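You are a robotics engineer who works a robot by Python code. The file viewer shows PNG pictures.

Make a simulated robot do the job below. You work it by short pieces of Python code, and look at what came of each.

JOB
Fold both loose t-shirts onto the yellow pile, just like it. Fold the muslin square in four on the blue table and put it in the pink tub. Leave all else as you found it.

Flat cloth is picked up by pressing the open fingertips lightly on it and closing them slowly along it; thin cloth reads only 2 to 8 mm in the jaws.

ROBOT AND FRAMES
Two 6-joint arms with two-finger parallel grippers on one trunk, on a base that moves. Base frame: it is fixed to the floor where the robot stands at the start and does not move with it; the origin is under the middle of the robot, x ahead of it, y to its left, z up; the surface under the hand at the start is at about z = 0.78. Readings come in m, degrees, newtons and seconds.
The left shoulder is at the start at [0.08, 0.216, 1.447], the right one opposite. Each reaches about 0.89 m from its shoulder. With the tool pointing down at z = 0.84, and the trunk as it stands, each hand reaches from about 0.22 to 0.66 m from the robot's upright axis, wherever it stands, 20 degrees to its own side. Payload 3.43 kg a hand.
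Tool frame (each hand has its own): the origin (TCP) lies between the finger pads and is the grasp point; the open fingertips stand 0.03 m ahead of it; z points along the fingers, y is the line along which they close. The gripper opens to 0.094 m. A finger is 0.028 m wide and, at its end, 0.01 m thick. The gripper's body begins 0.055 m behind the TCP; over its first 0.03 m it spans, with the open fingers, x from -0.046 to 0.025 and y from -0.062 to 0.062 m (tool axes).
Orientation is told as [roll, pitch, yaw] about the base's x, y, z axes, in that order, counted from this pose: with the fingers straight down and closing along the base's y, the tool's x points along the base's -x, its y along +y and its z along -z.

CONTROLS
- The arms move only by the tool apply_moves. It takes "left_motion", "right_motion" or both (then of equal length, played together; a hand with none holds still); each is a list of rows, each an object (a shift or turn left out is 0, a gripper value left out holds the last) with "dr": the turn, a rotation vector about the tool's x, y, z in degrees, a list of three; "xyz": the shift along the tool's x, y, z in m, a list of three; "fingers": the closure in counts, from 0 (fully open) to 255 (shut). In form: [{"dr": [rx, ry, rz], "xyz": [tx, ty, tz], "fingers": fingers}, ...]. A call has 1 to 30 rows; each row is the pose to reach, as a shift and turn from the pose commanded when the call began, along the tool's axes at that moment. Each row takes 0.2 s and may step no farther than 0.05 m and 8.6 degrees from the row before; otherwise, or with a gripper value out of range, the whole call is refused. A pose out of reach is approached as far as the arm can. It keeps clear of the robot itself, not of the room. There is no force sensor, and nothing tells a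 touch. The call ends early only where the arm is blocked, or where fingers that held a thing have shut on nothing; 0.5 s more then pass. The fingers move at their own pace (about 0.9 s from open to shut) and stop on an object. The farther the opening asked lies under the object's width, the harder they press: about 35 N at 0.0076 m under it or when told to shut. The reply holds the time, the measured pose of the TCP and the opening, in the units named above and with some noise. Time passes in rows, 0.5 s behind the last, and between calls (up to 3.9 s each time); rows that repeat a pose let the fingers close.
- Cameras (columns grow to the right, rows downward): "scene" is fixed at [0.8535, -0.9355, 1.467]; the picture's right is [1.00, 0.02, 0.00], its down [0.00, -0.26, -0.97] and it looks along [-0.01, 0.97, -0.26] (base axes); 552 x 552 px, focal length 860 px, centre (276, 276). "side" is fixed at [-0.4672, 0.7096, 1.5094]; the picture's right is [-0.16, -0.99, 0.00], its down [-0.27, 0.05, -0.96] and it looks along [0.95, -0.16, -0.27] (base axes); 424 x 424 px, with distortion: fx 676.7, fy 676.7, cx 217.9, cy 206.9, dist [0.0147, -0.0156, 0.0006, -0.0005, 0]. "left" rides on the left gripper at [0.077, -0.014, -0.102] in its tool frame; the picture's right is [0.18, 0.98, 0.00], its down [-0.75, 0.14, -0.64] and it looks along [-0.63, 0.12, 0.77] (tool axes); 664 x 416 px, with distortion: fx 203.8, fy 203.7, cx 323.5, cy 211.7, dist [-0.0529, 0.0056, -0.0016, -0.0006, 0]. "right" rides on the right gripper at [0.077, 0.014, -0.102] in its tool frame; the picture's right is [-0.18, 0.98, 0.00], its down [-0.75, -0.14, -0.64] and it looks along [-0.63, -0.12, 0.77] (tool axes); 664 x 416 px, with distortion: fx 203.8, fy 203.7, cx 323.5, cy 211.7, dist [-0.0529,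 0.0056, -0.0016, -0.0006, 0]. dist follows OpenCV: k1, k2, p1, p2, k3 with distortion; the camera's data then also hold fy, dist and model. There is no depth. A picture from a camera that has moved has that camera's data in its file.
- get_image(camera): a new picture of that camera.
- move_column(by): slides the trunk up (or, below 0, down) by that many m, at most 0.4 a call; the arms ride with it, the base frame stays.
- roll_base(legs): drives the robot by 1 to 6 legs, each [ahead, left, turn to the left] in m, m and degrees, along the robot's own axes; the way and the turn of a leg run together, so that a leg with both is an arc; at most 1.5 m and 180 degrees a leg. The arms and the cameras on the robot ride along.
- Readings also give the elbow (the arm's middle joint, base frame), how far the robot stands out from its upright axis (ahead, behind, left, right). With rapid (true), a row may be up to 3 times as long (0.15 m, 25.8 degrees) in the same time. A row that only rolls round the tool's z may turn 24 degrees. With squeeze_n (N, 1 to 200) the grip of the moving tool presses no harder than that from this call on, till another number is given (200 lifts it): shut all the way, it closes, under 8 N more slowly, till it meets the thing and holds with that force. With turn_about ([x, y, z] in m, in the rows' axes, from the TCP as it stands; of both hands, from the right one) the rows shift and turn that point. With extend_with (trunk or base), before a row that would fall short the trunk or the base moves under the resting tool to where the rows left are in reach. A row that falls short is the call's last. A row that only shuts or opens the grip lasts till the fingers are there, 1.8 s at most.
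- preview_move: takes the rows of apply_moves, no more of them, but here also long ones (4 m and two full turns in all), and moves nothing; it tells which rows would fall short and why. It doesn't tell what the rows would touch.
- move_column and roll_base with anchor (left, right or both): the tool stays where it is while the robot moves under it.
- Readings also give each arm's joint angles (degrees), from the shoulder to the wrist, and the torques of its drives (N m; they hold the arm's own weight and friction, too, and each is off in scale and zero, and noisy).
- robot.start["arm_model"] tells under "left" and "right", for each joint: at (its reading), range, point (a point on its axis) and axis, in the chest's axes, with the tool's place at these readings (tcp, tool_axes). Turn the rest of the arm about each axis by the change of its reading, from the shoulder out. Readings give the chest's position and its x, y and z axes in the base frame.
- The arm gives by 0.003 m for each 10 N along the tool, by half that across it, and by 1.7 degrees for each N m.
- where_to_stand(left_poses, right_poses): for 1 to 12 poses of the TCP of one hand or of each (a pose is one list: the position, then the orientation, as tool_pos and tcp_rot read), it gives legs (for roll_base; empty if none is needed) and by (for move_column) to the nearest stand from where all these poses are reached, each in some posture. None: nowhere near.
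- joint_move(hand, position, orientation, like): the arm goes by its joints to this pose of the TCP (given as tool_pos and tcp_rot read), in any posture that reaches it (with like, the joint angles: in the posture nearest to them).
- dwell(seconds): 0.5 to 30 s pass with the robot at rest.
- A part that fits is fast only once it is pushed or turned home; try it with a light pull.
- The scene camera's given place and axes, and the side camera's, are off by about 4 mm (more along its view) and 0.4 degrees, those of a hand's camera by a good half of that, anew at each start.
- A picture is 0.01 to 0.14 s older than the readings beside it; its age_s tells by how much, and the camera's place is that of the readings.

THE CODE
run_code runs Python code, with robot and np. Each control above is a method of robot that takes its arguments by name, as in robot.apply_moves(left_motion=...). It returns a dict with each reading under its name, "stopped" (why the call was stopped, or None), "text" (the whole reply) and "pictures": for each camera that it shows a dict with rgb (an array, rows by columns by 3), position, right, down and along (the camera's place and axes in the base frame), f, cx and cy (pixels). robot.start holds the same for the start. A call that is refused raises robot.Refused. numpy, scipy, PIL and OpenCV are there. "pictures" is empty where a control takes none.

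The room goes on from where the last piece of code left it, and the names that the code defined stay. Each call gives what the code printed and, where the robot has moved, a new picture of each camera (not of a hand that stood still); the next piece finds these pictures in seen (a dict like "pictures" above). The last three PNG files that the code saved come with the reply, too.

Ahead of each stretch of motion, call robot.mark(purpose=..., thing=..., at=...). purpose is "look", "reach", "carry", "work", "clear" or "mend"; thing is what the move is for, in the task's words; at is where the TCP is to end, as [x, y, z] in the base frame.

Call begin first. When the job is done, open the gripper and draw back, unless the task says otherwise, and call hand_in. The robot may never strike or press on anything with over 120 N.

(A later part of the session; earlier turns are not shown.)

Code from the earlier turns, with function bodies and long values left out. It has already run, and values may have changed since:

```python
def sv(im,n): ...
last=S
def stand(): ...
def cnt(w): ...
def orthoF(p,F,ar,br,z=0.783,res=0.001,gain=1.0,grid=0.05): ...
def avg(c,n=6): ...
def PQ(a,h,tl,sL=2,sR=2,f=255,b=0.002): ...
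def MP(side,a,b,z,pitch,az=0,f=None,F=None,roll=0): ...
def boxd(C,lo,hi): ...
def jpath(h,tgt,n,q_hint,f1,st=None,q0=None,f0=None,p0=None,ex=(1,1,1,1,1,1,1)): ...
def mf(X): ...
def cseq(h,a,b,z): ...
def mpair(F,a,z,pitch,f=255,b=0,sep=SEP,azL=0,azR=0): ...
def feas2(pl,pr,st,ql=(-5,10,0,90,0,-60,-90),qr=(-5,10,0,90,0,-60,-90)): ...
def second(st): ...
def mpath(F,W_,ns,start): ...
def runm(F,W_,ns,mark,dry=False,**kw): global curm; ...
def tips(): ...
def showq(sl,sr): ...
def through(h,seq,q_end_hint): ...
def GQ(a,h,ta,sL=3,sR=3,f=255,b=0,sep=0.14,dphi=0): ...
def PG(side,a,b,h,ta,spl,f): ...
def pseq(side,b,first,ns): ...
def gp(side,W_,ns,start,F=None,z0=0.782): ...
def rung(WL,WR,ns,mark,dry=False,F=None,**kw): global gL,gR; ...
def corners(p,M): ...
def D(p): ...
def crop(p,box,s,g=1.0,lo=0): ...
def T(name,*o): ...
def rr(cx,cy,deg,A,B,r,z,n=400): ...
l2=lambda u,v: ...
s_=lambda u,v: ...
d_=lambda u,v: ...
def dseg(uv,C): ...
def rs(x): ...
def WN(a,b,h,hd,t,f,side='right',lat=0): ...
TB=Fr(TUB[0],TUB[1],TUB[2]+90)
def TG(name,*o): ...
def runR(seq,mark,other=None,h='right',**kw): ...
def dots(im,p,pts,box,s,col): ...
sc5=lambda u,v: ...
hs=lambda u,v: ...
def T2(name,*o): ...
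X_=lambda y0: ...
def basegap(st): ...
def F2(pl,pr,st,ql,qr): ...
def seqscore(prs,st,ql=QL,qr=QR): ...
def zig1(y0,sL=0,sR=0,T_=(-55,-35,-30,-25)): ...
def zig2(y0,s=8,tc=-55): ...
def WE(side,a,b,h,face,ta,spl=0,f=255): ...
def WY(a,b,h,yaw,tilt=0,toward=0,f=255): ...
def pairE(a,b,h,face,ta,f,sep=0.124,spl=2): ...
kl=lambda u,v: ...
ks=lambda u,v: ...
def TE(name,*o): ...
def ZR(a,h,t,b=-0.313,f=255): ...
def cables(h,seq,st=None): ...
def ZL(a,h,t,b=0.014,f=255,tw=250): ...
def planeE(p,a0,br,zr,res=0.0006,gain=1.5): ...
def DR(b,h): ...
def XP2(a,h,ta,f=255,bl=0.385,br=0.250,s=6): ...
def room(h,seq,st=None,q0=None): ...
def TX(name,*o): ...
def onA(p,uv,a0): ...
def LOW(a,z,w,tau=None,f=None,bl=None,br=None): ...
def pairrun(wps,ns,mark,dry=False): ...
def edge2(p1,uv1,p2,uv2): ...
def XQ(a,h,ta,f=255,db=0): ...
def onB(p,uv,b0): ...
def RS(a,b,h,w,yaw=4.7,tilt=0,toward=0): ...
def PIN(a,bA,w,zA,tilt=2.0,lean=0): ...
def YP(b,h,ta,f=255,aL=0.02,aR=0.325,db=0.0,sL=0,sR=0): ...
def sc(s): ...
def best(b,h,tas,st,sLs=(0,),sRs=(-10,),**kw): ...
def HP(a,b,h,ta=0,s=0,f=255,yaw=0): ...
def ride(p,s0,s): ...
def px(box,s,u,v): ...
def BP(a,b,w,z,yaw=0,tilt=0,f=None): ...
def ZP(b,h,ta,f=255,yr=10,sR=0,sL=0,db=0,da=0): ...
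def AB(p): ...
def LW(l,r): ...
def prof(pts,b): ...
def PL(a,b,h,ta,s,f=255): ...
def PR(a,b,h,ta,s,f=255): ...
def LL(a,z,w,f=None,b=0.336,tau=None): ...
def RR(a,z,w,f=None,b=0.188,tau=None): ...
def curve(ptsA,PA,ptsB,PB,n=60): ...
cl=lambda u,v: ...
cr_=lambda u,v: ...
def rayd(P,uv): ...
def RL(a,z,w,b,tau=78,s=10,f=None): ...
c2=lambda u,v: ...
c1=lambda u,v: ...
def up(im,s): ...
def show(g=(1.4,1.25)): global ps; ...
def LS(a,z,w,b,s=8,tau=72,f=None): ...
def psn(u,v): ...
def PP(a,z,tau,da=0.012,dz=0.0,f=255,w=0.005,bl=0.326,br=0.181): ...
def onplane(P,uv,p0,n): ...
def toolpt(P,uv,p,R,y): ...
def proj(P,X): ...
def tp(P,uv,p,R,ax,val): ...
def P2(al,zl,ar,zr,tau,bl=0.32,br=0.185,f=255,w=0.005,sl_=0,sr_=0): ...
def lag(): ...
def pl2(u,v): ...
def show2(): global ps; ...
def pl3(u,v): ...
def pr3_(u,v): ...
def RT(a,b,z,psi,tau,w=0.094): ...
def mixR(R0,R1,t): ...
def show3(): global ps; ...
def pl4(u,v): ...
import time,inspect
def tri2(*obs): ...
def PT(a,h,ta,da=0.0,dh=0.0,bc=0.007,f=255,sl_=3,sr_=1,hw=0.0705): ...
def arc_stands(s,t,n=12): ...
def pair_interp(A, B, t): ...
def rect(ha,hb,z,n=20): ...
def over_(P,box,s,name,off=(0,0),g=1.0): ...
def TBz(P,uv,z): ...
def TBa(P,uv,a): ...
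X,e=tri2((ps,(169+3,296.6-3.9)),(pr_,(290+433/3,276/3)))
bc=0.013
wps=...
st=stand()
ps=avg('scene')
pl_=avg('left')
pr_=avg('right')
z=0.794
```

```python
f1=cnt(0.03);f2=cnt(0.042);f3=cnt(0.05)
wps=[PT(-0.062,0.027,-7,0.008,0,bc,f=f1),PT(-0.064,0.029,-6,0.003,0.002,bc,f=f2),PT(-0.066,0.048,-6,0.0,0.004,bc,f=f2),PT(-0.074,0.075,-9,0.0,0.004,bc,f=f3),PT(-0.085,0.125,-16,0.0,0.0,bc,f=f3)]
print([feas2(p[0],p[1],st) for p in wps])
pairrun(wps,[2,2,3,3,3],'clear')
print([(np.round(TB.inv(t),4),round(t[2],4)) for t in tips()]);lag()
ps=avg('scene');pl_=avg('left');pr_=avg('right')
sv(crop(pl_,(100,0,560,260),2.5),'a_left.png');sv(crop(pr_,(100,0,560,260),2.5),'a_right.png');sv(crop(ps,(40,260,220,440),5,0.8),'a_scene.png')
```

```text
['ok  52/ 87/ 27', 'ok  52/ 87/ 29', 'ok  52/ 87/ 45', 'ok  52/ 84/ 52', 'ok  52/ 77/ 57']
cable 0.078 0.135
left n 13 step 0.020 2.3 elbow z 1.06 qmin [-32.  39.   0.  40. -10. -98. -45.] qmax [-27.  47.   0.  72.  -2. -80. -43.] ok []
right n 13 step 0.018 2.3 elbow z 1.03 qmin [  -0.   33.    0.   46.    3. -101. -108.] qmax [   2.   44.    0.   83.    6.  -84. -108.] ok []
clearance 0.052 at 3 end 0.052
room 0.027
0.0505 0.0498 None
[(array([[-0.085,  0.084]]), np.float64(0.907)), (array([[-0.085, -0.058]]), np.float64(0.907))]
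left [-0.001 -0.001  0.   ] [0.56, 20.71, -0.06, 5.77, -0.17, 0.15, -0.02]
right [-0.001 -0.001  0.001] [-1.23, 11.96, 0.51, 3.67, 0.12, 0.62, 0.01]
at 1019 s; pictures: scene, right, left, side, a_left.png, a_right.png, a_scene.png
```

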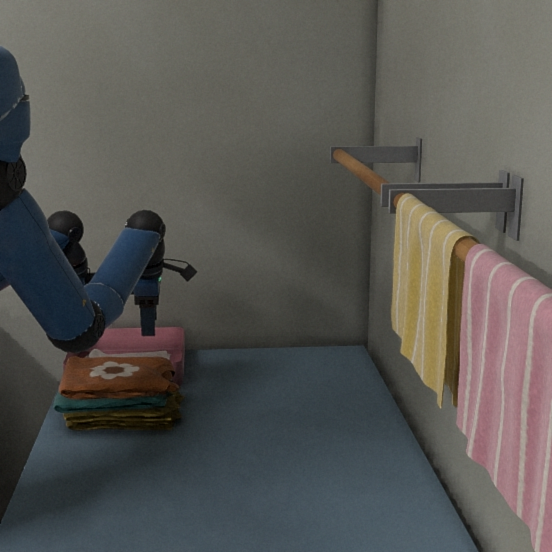

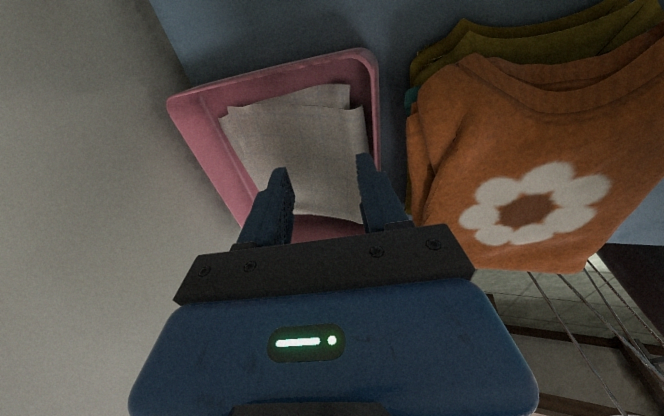

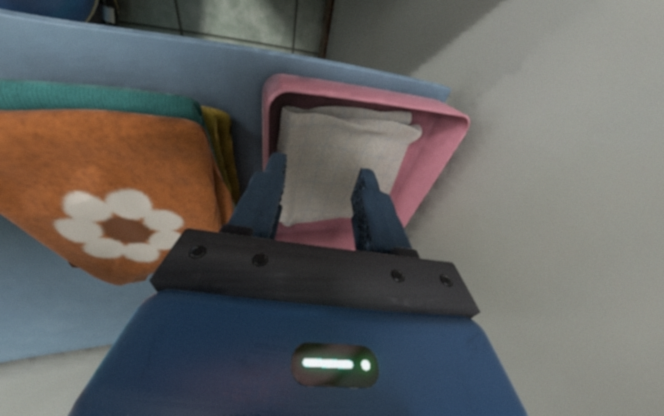

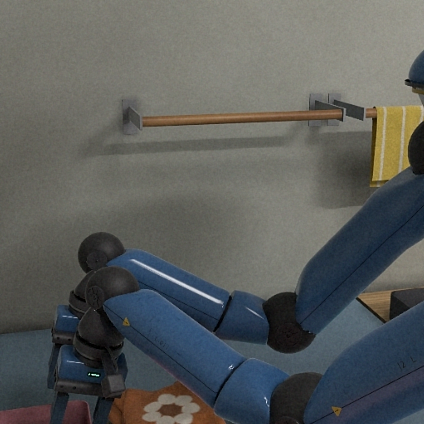

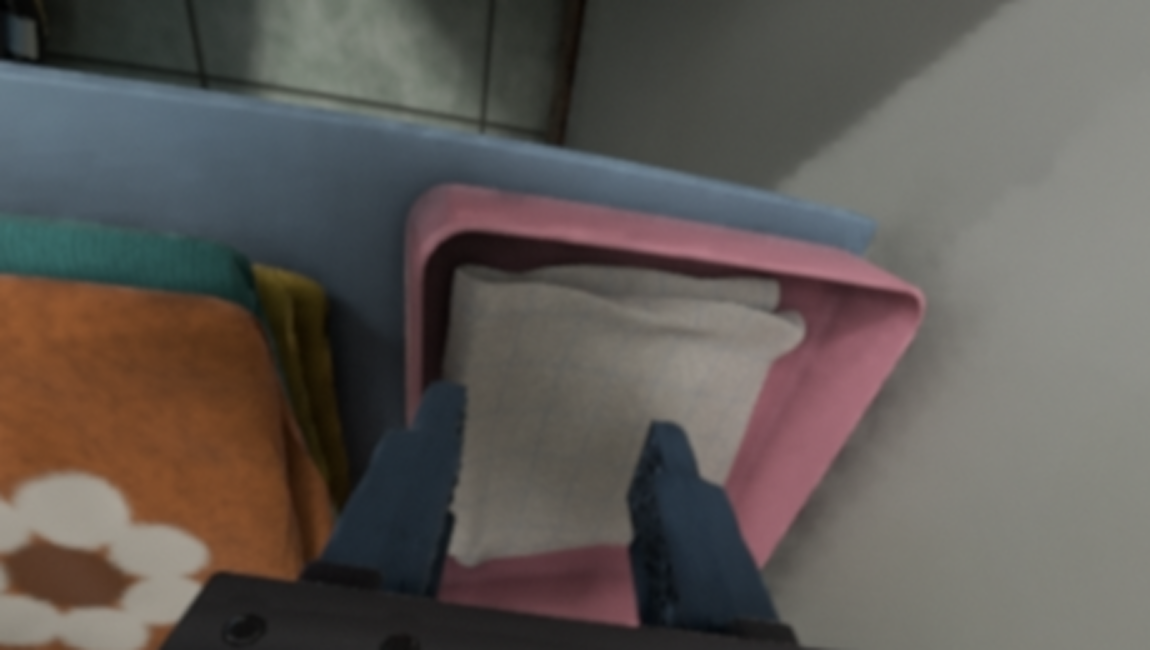

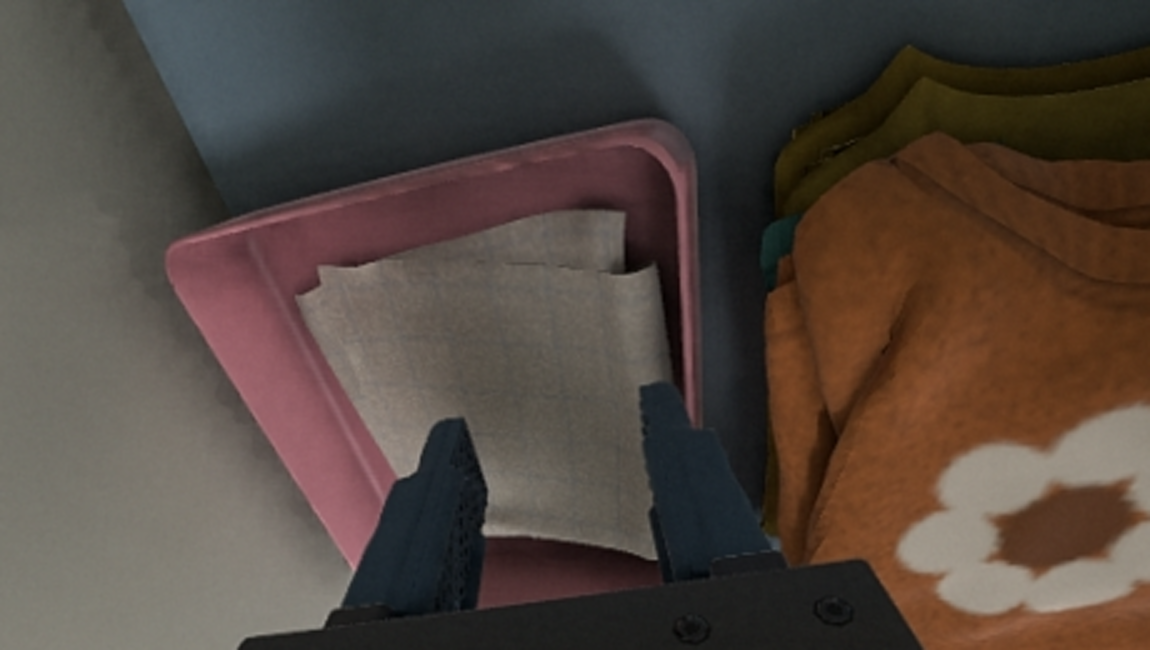

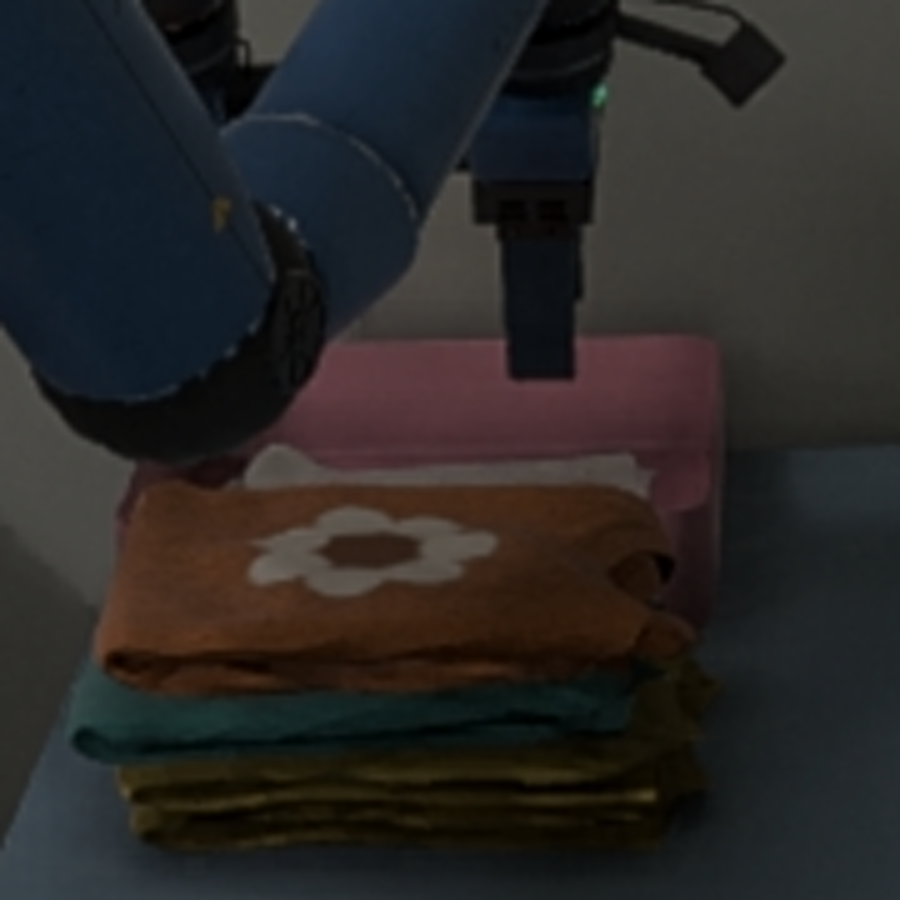

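```python
a=orthoF(pl_,TB,(-0.40,0.15),(-0.17,0.17),z=0.797,res=0.0006,gain=1.4);b=orthoF(pr_,TB,(-0.40,0.15),(-0.17,0.17),z=0.797,res=0.0006,gain=1.4)
print(a.shape);sv(np.hstack([a,b]) if a.shape[0]>a.shape[1] else np.vstack([a,b]),'a_o.png')
z=0.797
print('right',[TBz(pr_,(100+u/2.5-.3,v/2.5-.3),z) for u,v in [(318,265),(296,295),(625,212),(656,265),(655,558),(487,535)]])
print('left',[TBz(pl_,(100+u/2.5-.3,v/2.5-.3),z) for u,v in [(458,267),(780,283),(805,325),(470,565),(625,545)]])
sv(crop(pr_,(380,0,664,290),3.5,0.8),'a_right.png');sv(crop(pl_,(0,60,270,300),3.5,0.8),'a_left.png')
```

```text
(917, 567, 3)
right [[0.068, -0.0949], [0.0909, -0.0827], [-0.0896, -0.0952], [-0.1004, -0.0738], [-0.0878, 0.1016], [0.0291, 0.0889]]
left [[-0.1017, 0.0984], [0.0602, 0.1084], [0.0888, 0.0889], [-0.0842, -0.0891], [0.0279, -0.0799]]
at 1019 s; pictures: a_o.png, a_right.png, a_left.png
```

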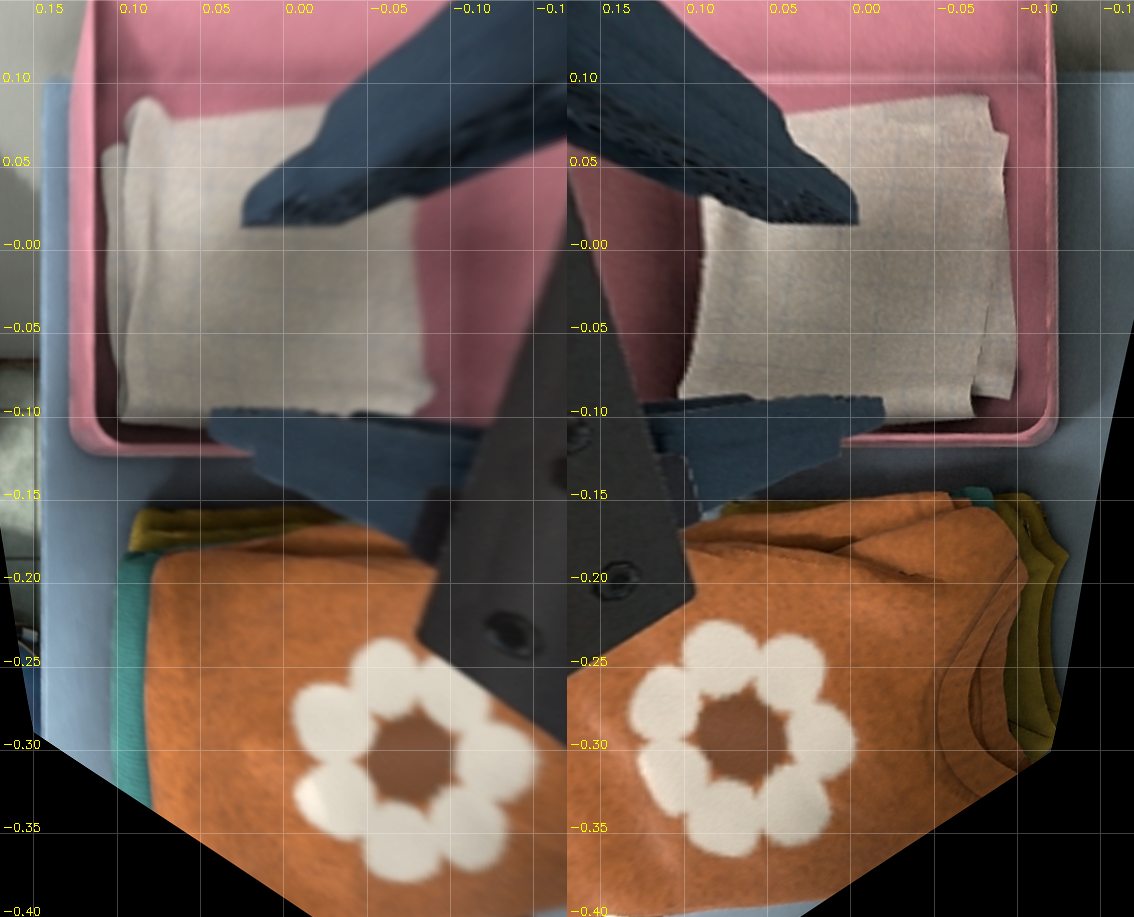

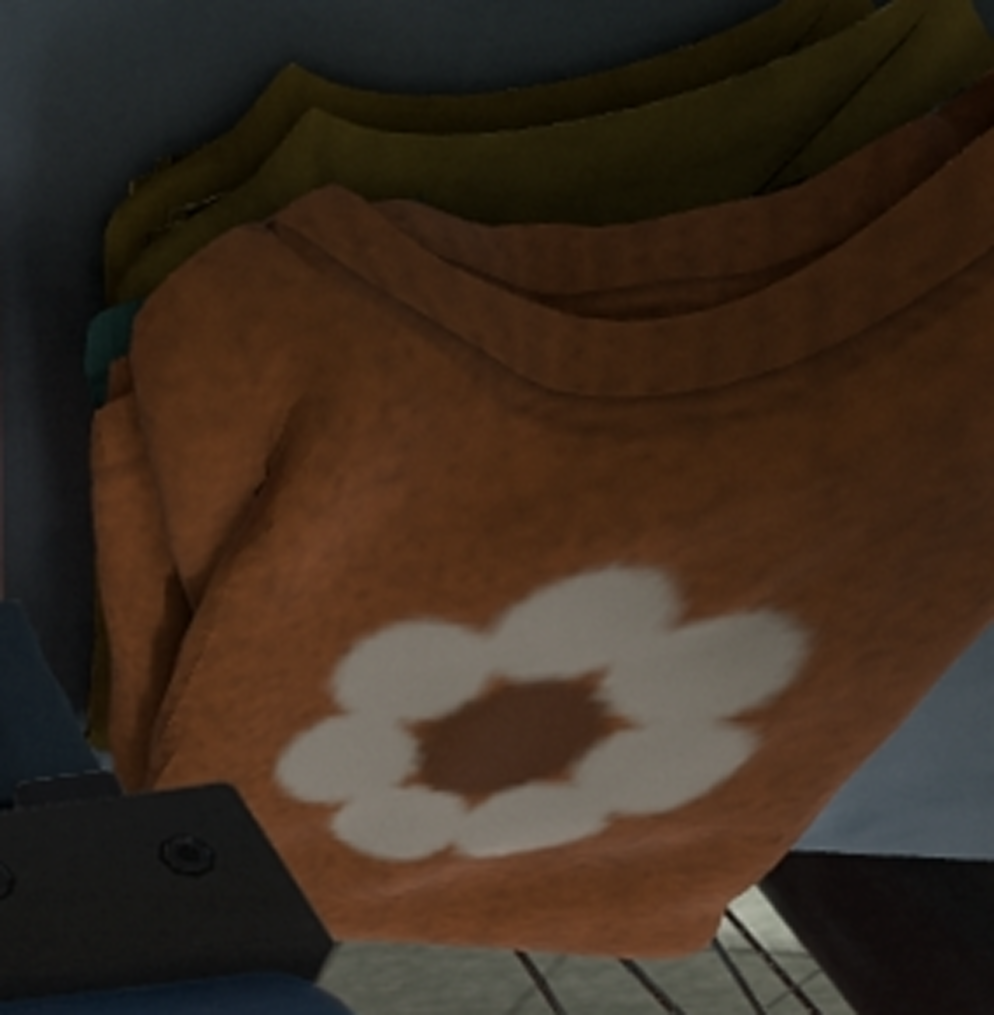

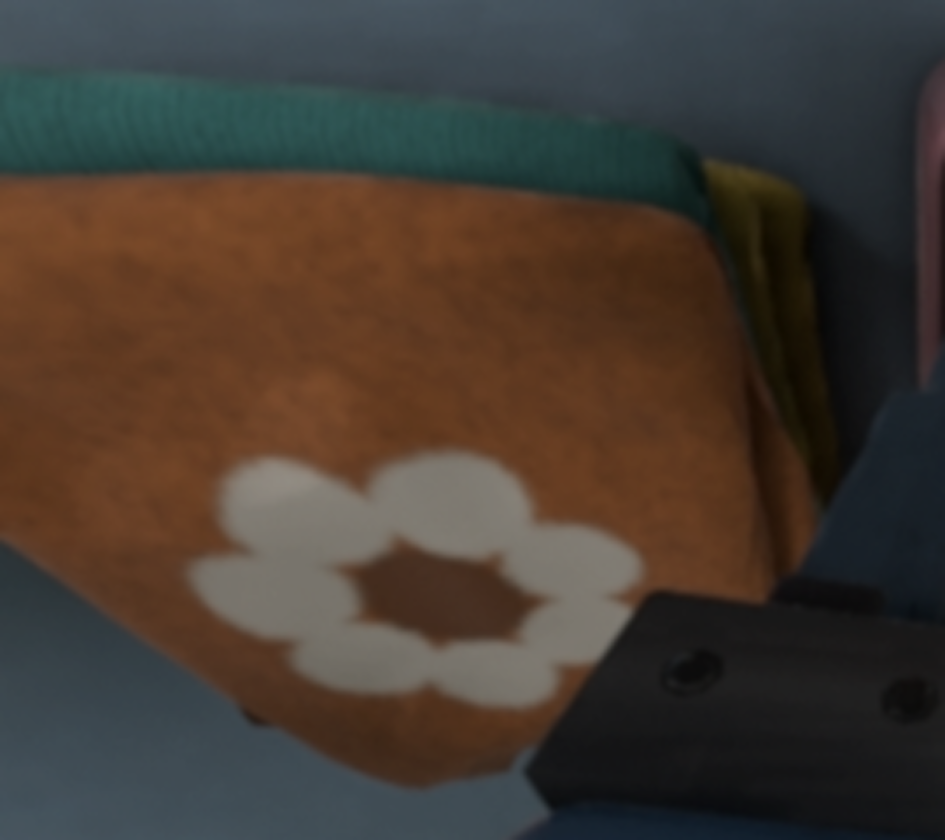

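```python
wps=[PT(-0.095,0.23,-35,0,0,bc,f=40,hw=0.08),PT(-0.12,0.35,-58,0,0,bc,f=0,hw=0.095)]
print([feas2(p[0],p[1],st) for p in wps])
pairrun(wps,[5,6],'clear')
print([(np.round(t,3)) for t in tips()],last['left_elbow'],last['right_elbow'],last['left_gripper_width'],last['right_gripper_width'])
ps=avg('scene');pl_=avg('left');pr_=avg('right')
sv(crop(pl_,(0,0,340,300),3),'a_left.png');sv(crop(pr_,(324,0,664,300),3),'a_right.png');sv(crop(ps,(40,290,220,440),5,0.8),'a_scene.png')
```

```text
['ok  71/ 63/ 52', 'ok 101/ 42/ 65']
cable 0.043 0.139
left n 11 step 0.021 3.8 elbow z 1.03 qmin [ -46.   33.    0.   77.  -49. -103.  -55.] qmax [-33.  38.   0. 109. -13. -99. -44.] ok []
right n 11 step 0.021 3.8 elbow z 1.00 qmin [   3.   26.    0.   88.    8. -102. -108.] qmax [  14.   31.    0.  123.   28.  -95. -106.] ok []
clearance 0.056 at 0 end 0.101
room 0.052
0.094 0.0918 None
[array([0.402, 0.737, 1.132]), array([0.591, 0.755, 1.132])] [0.215, 0.42, 1.029] [0.526, 0.381, 1.003] 0.094 0.0918
at 1022 s; pictures: scene, right, left, side, a_left.png, a_right.png, a_scene.png
```

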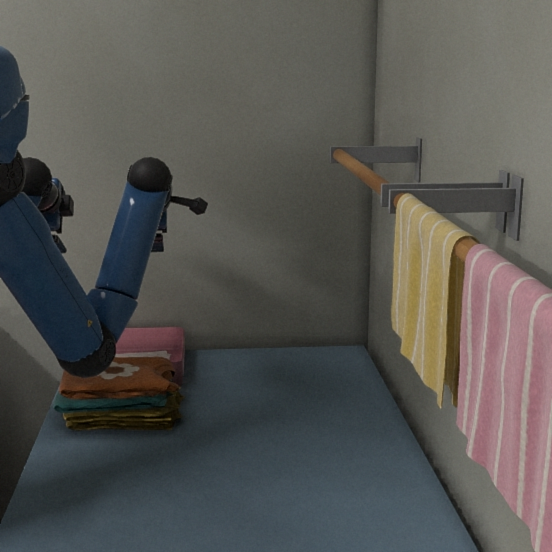

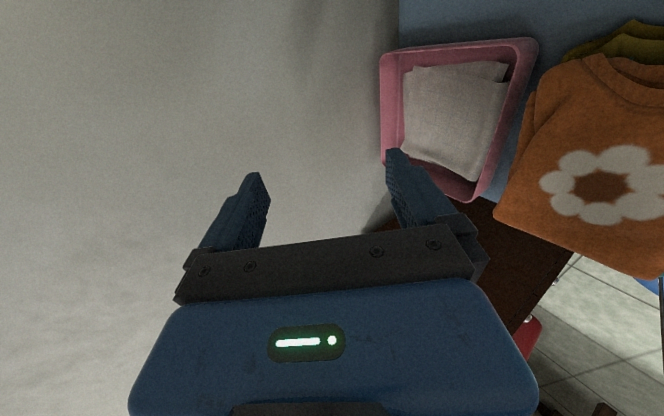

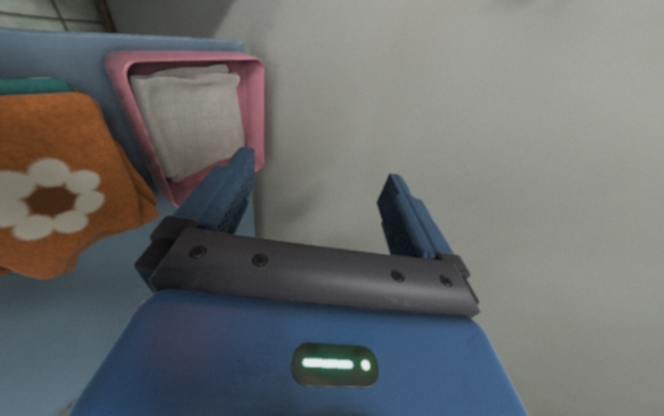

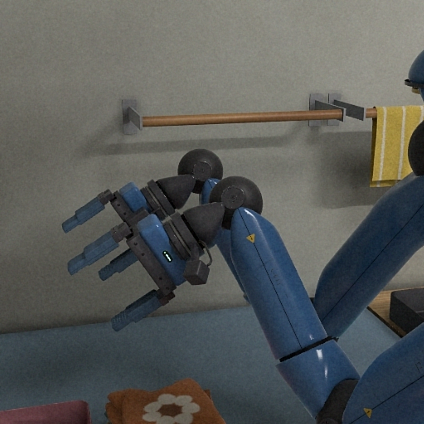

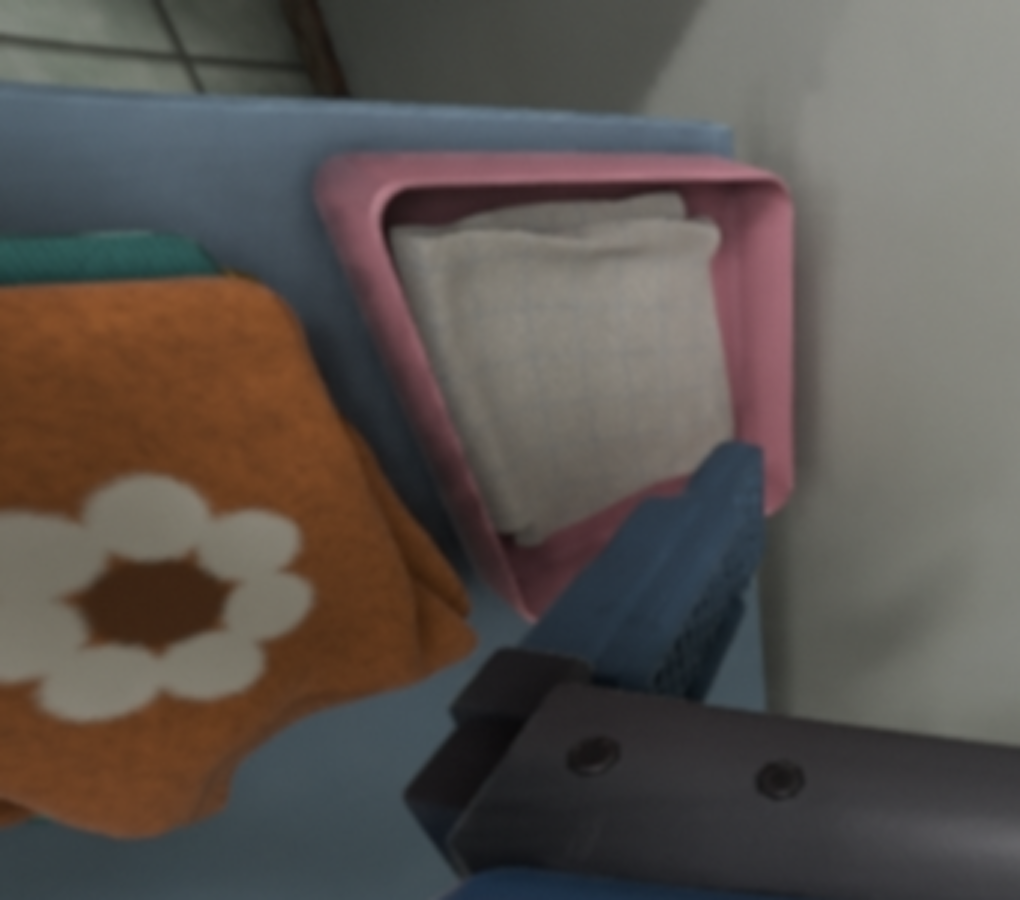

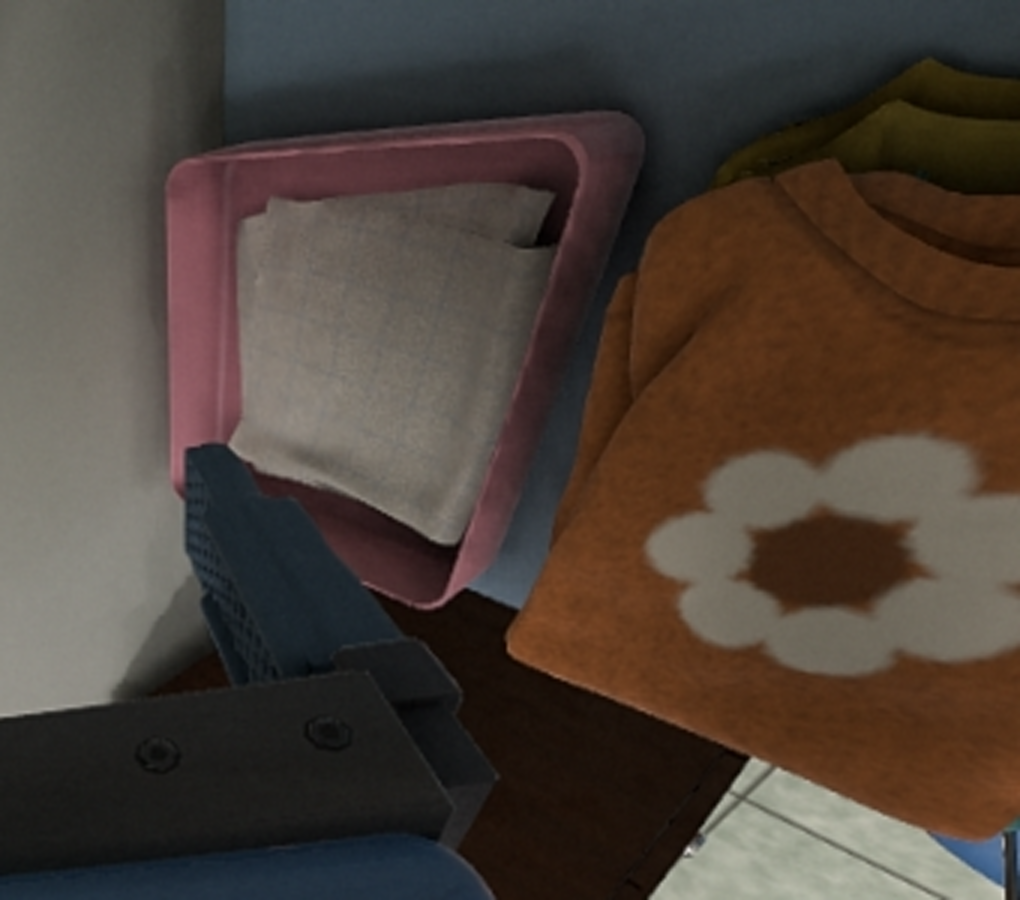

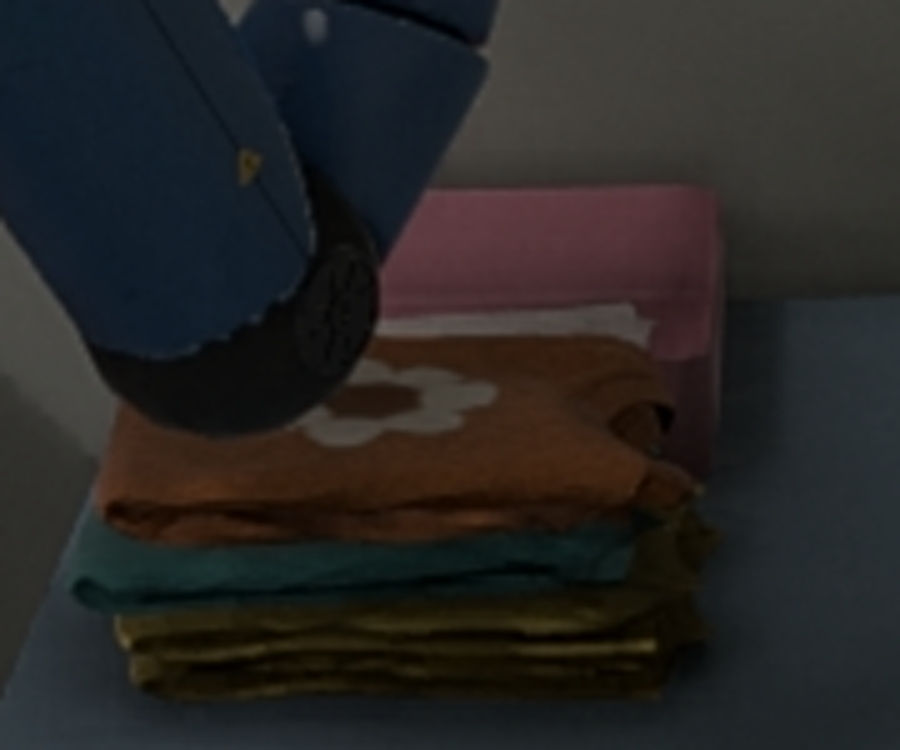

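Request:
hand_in()

```text
Handed in.
```

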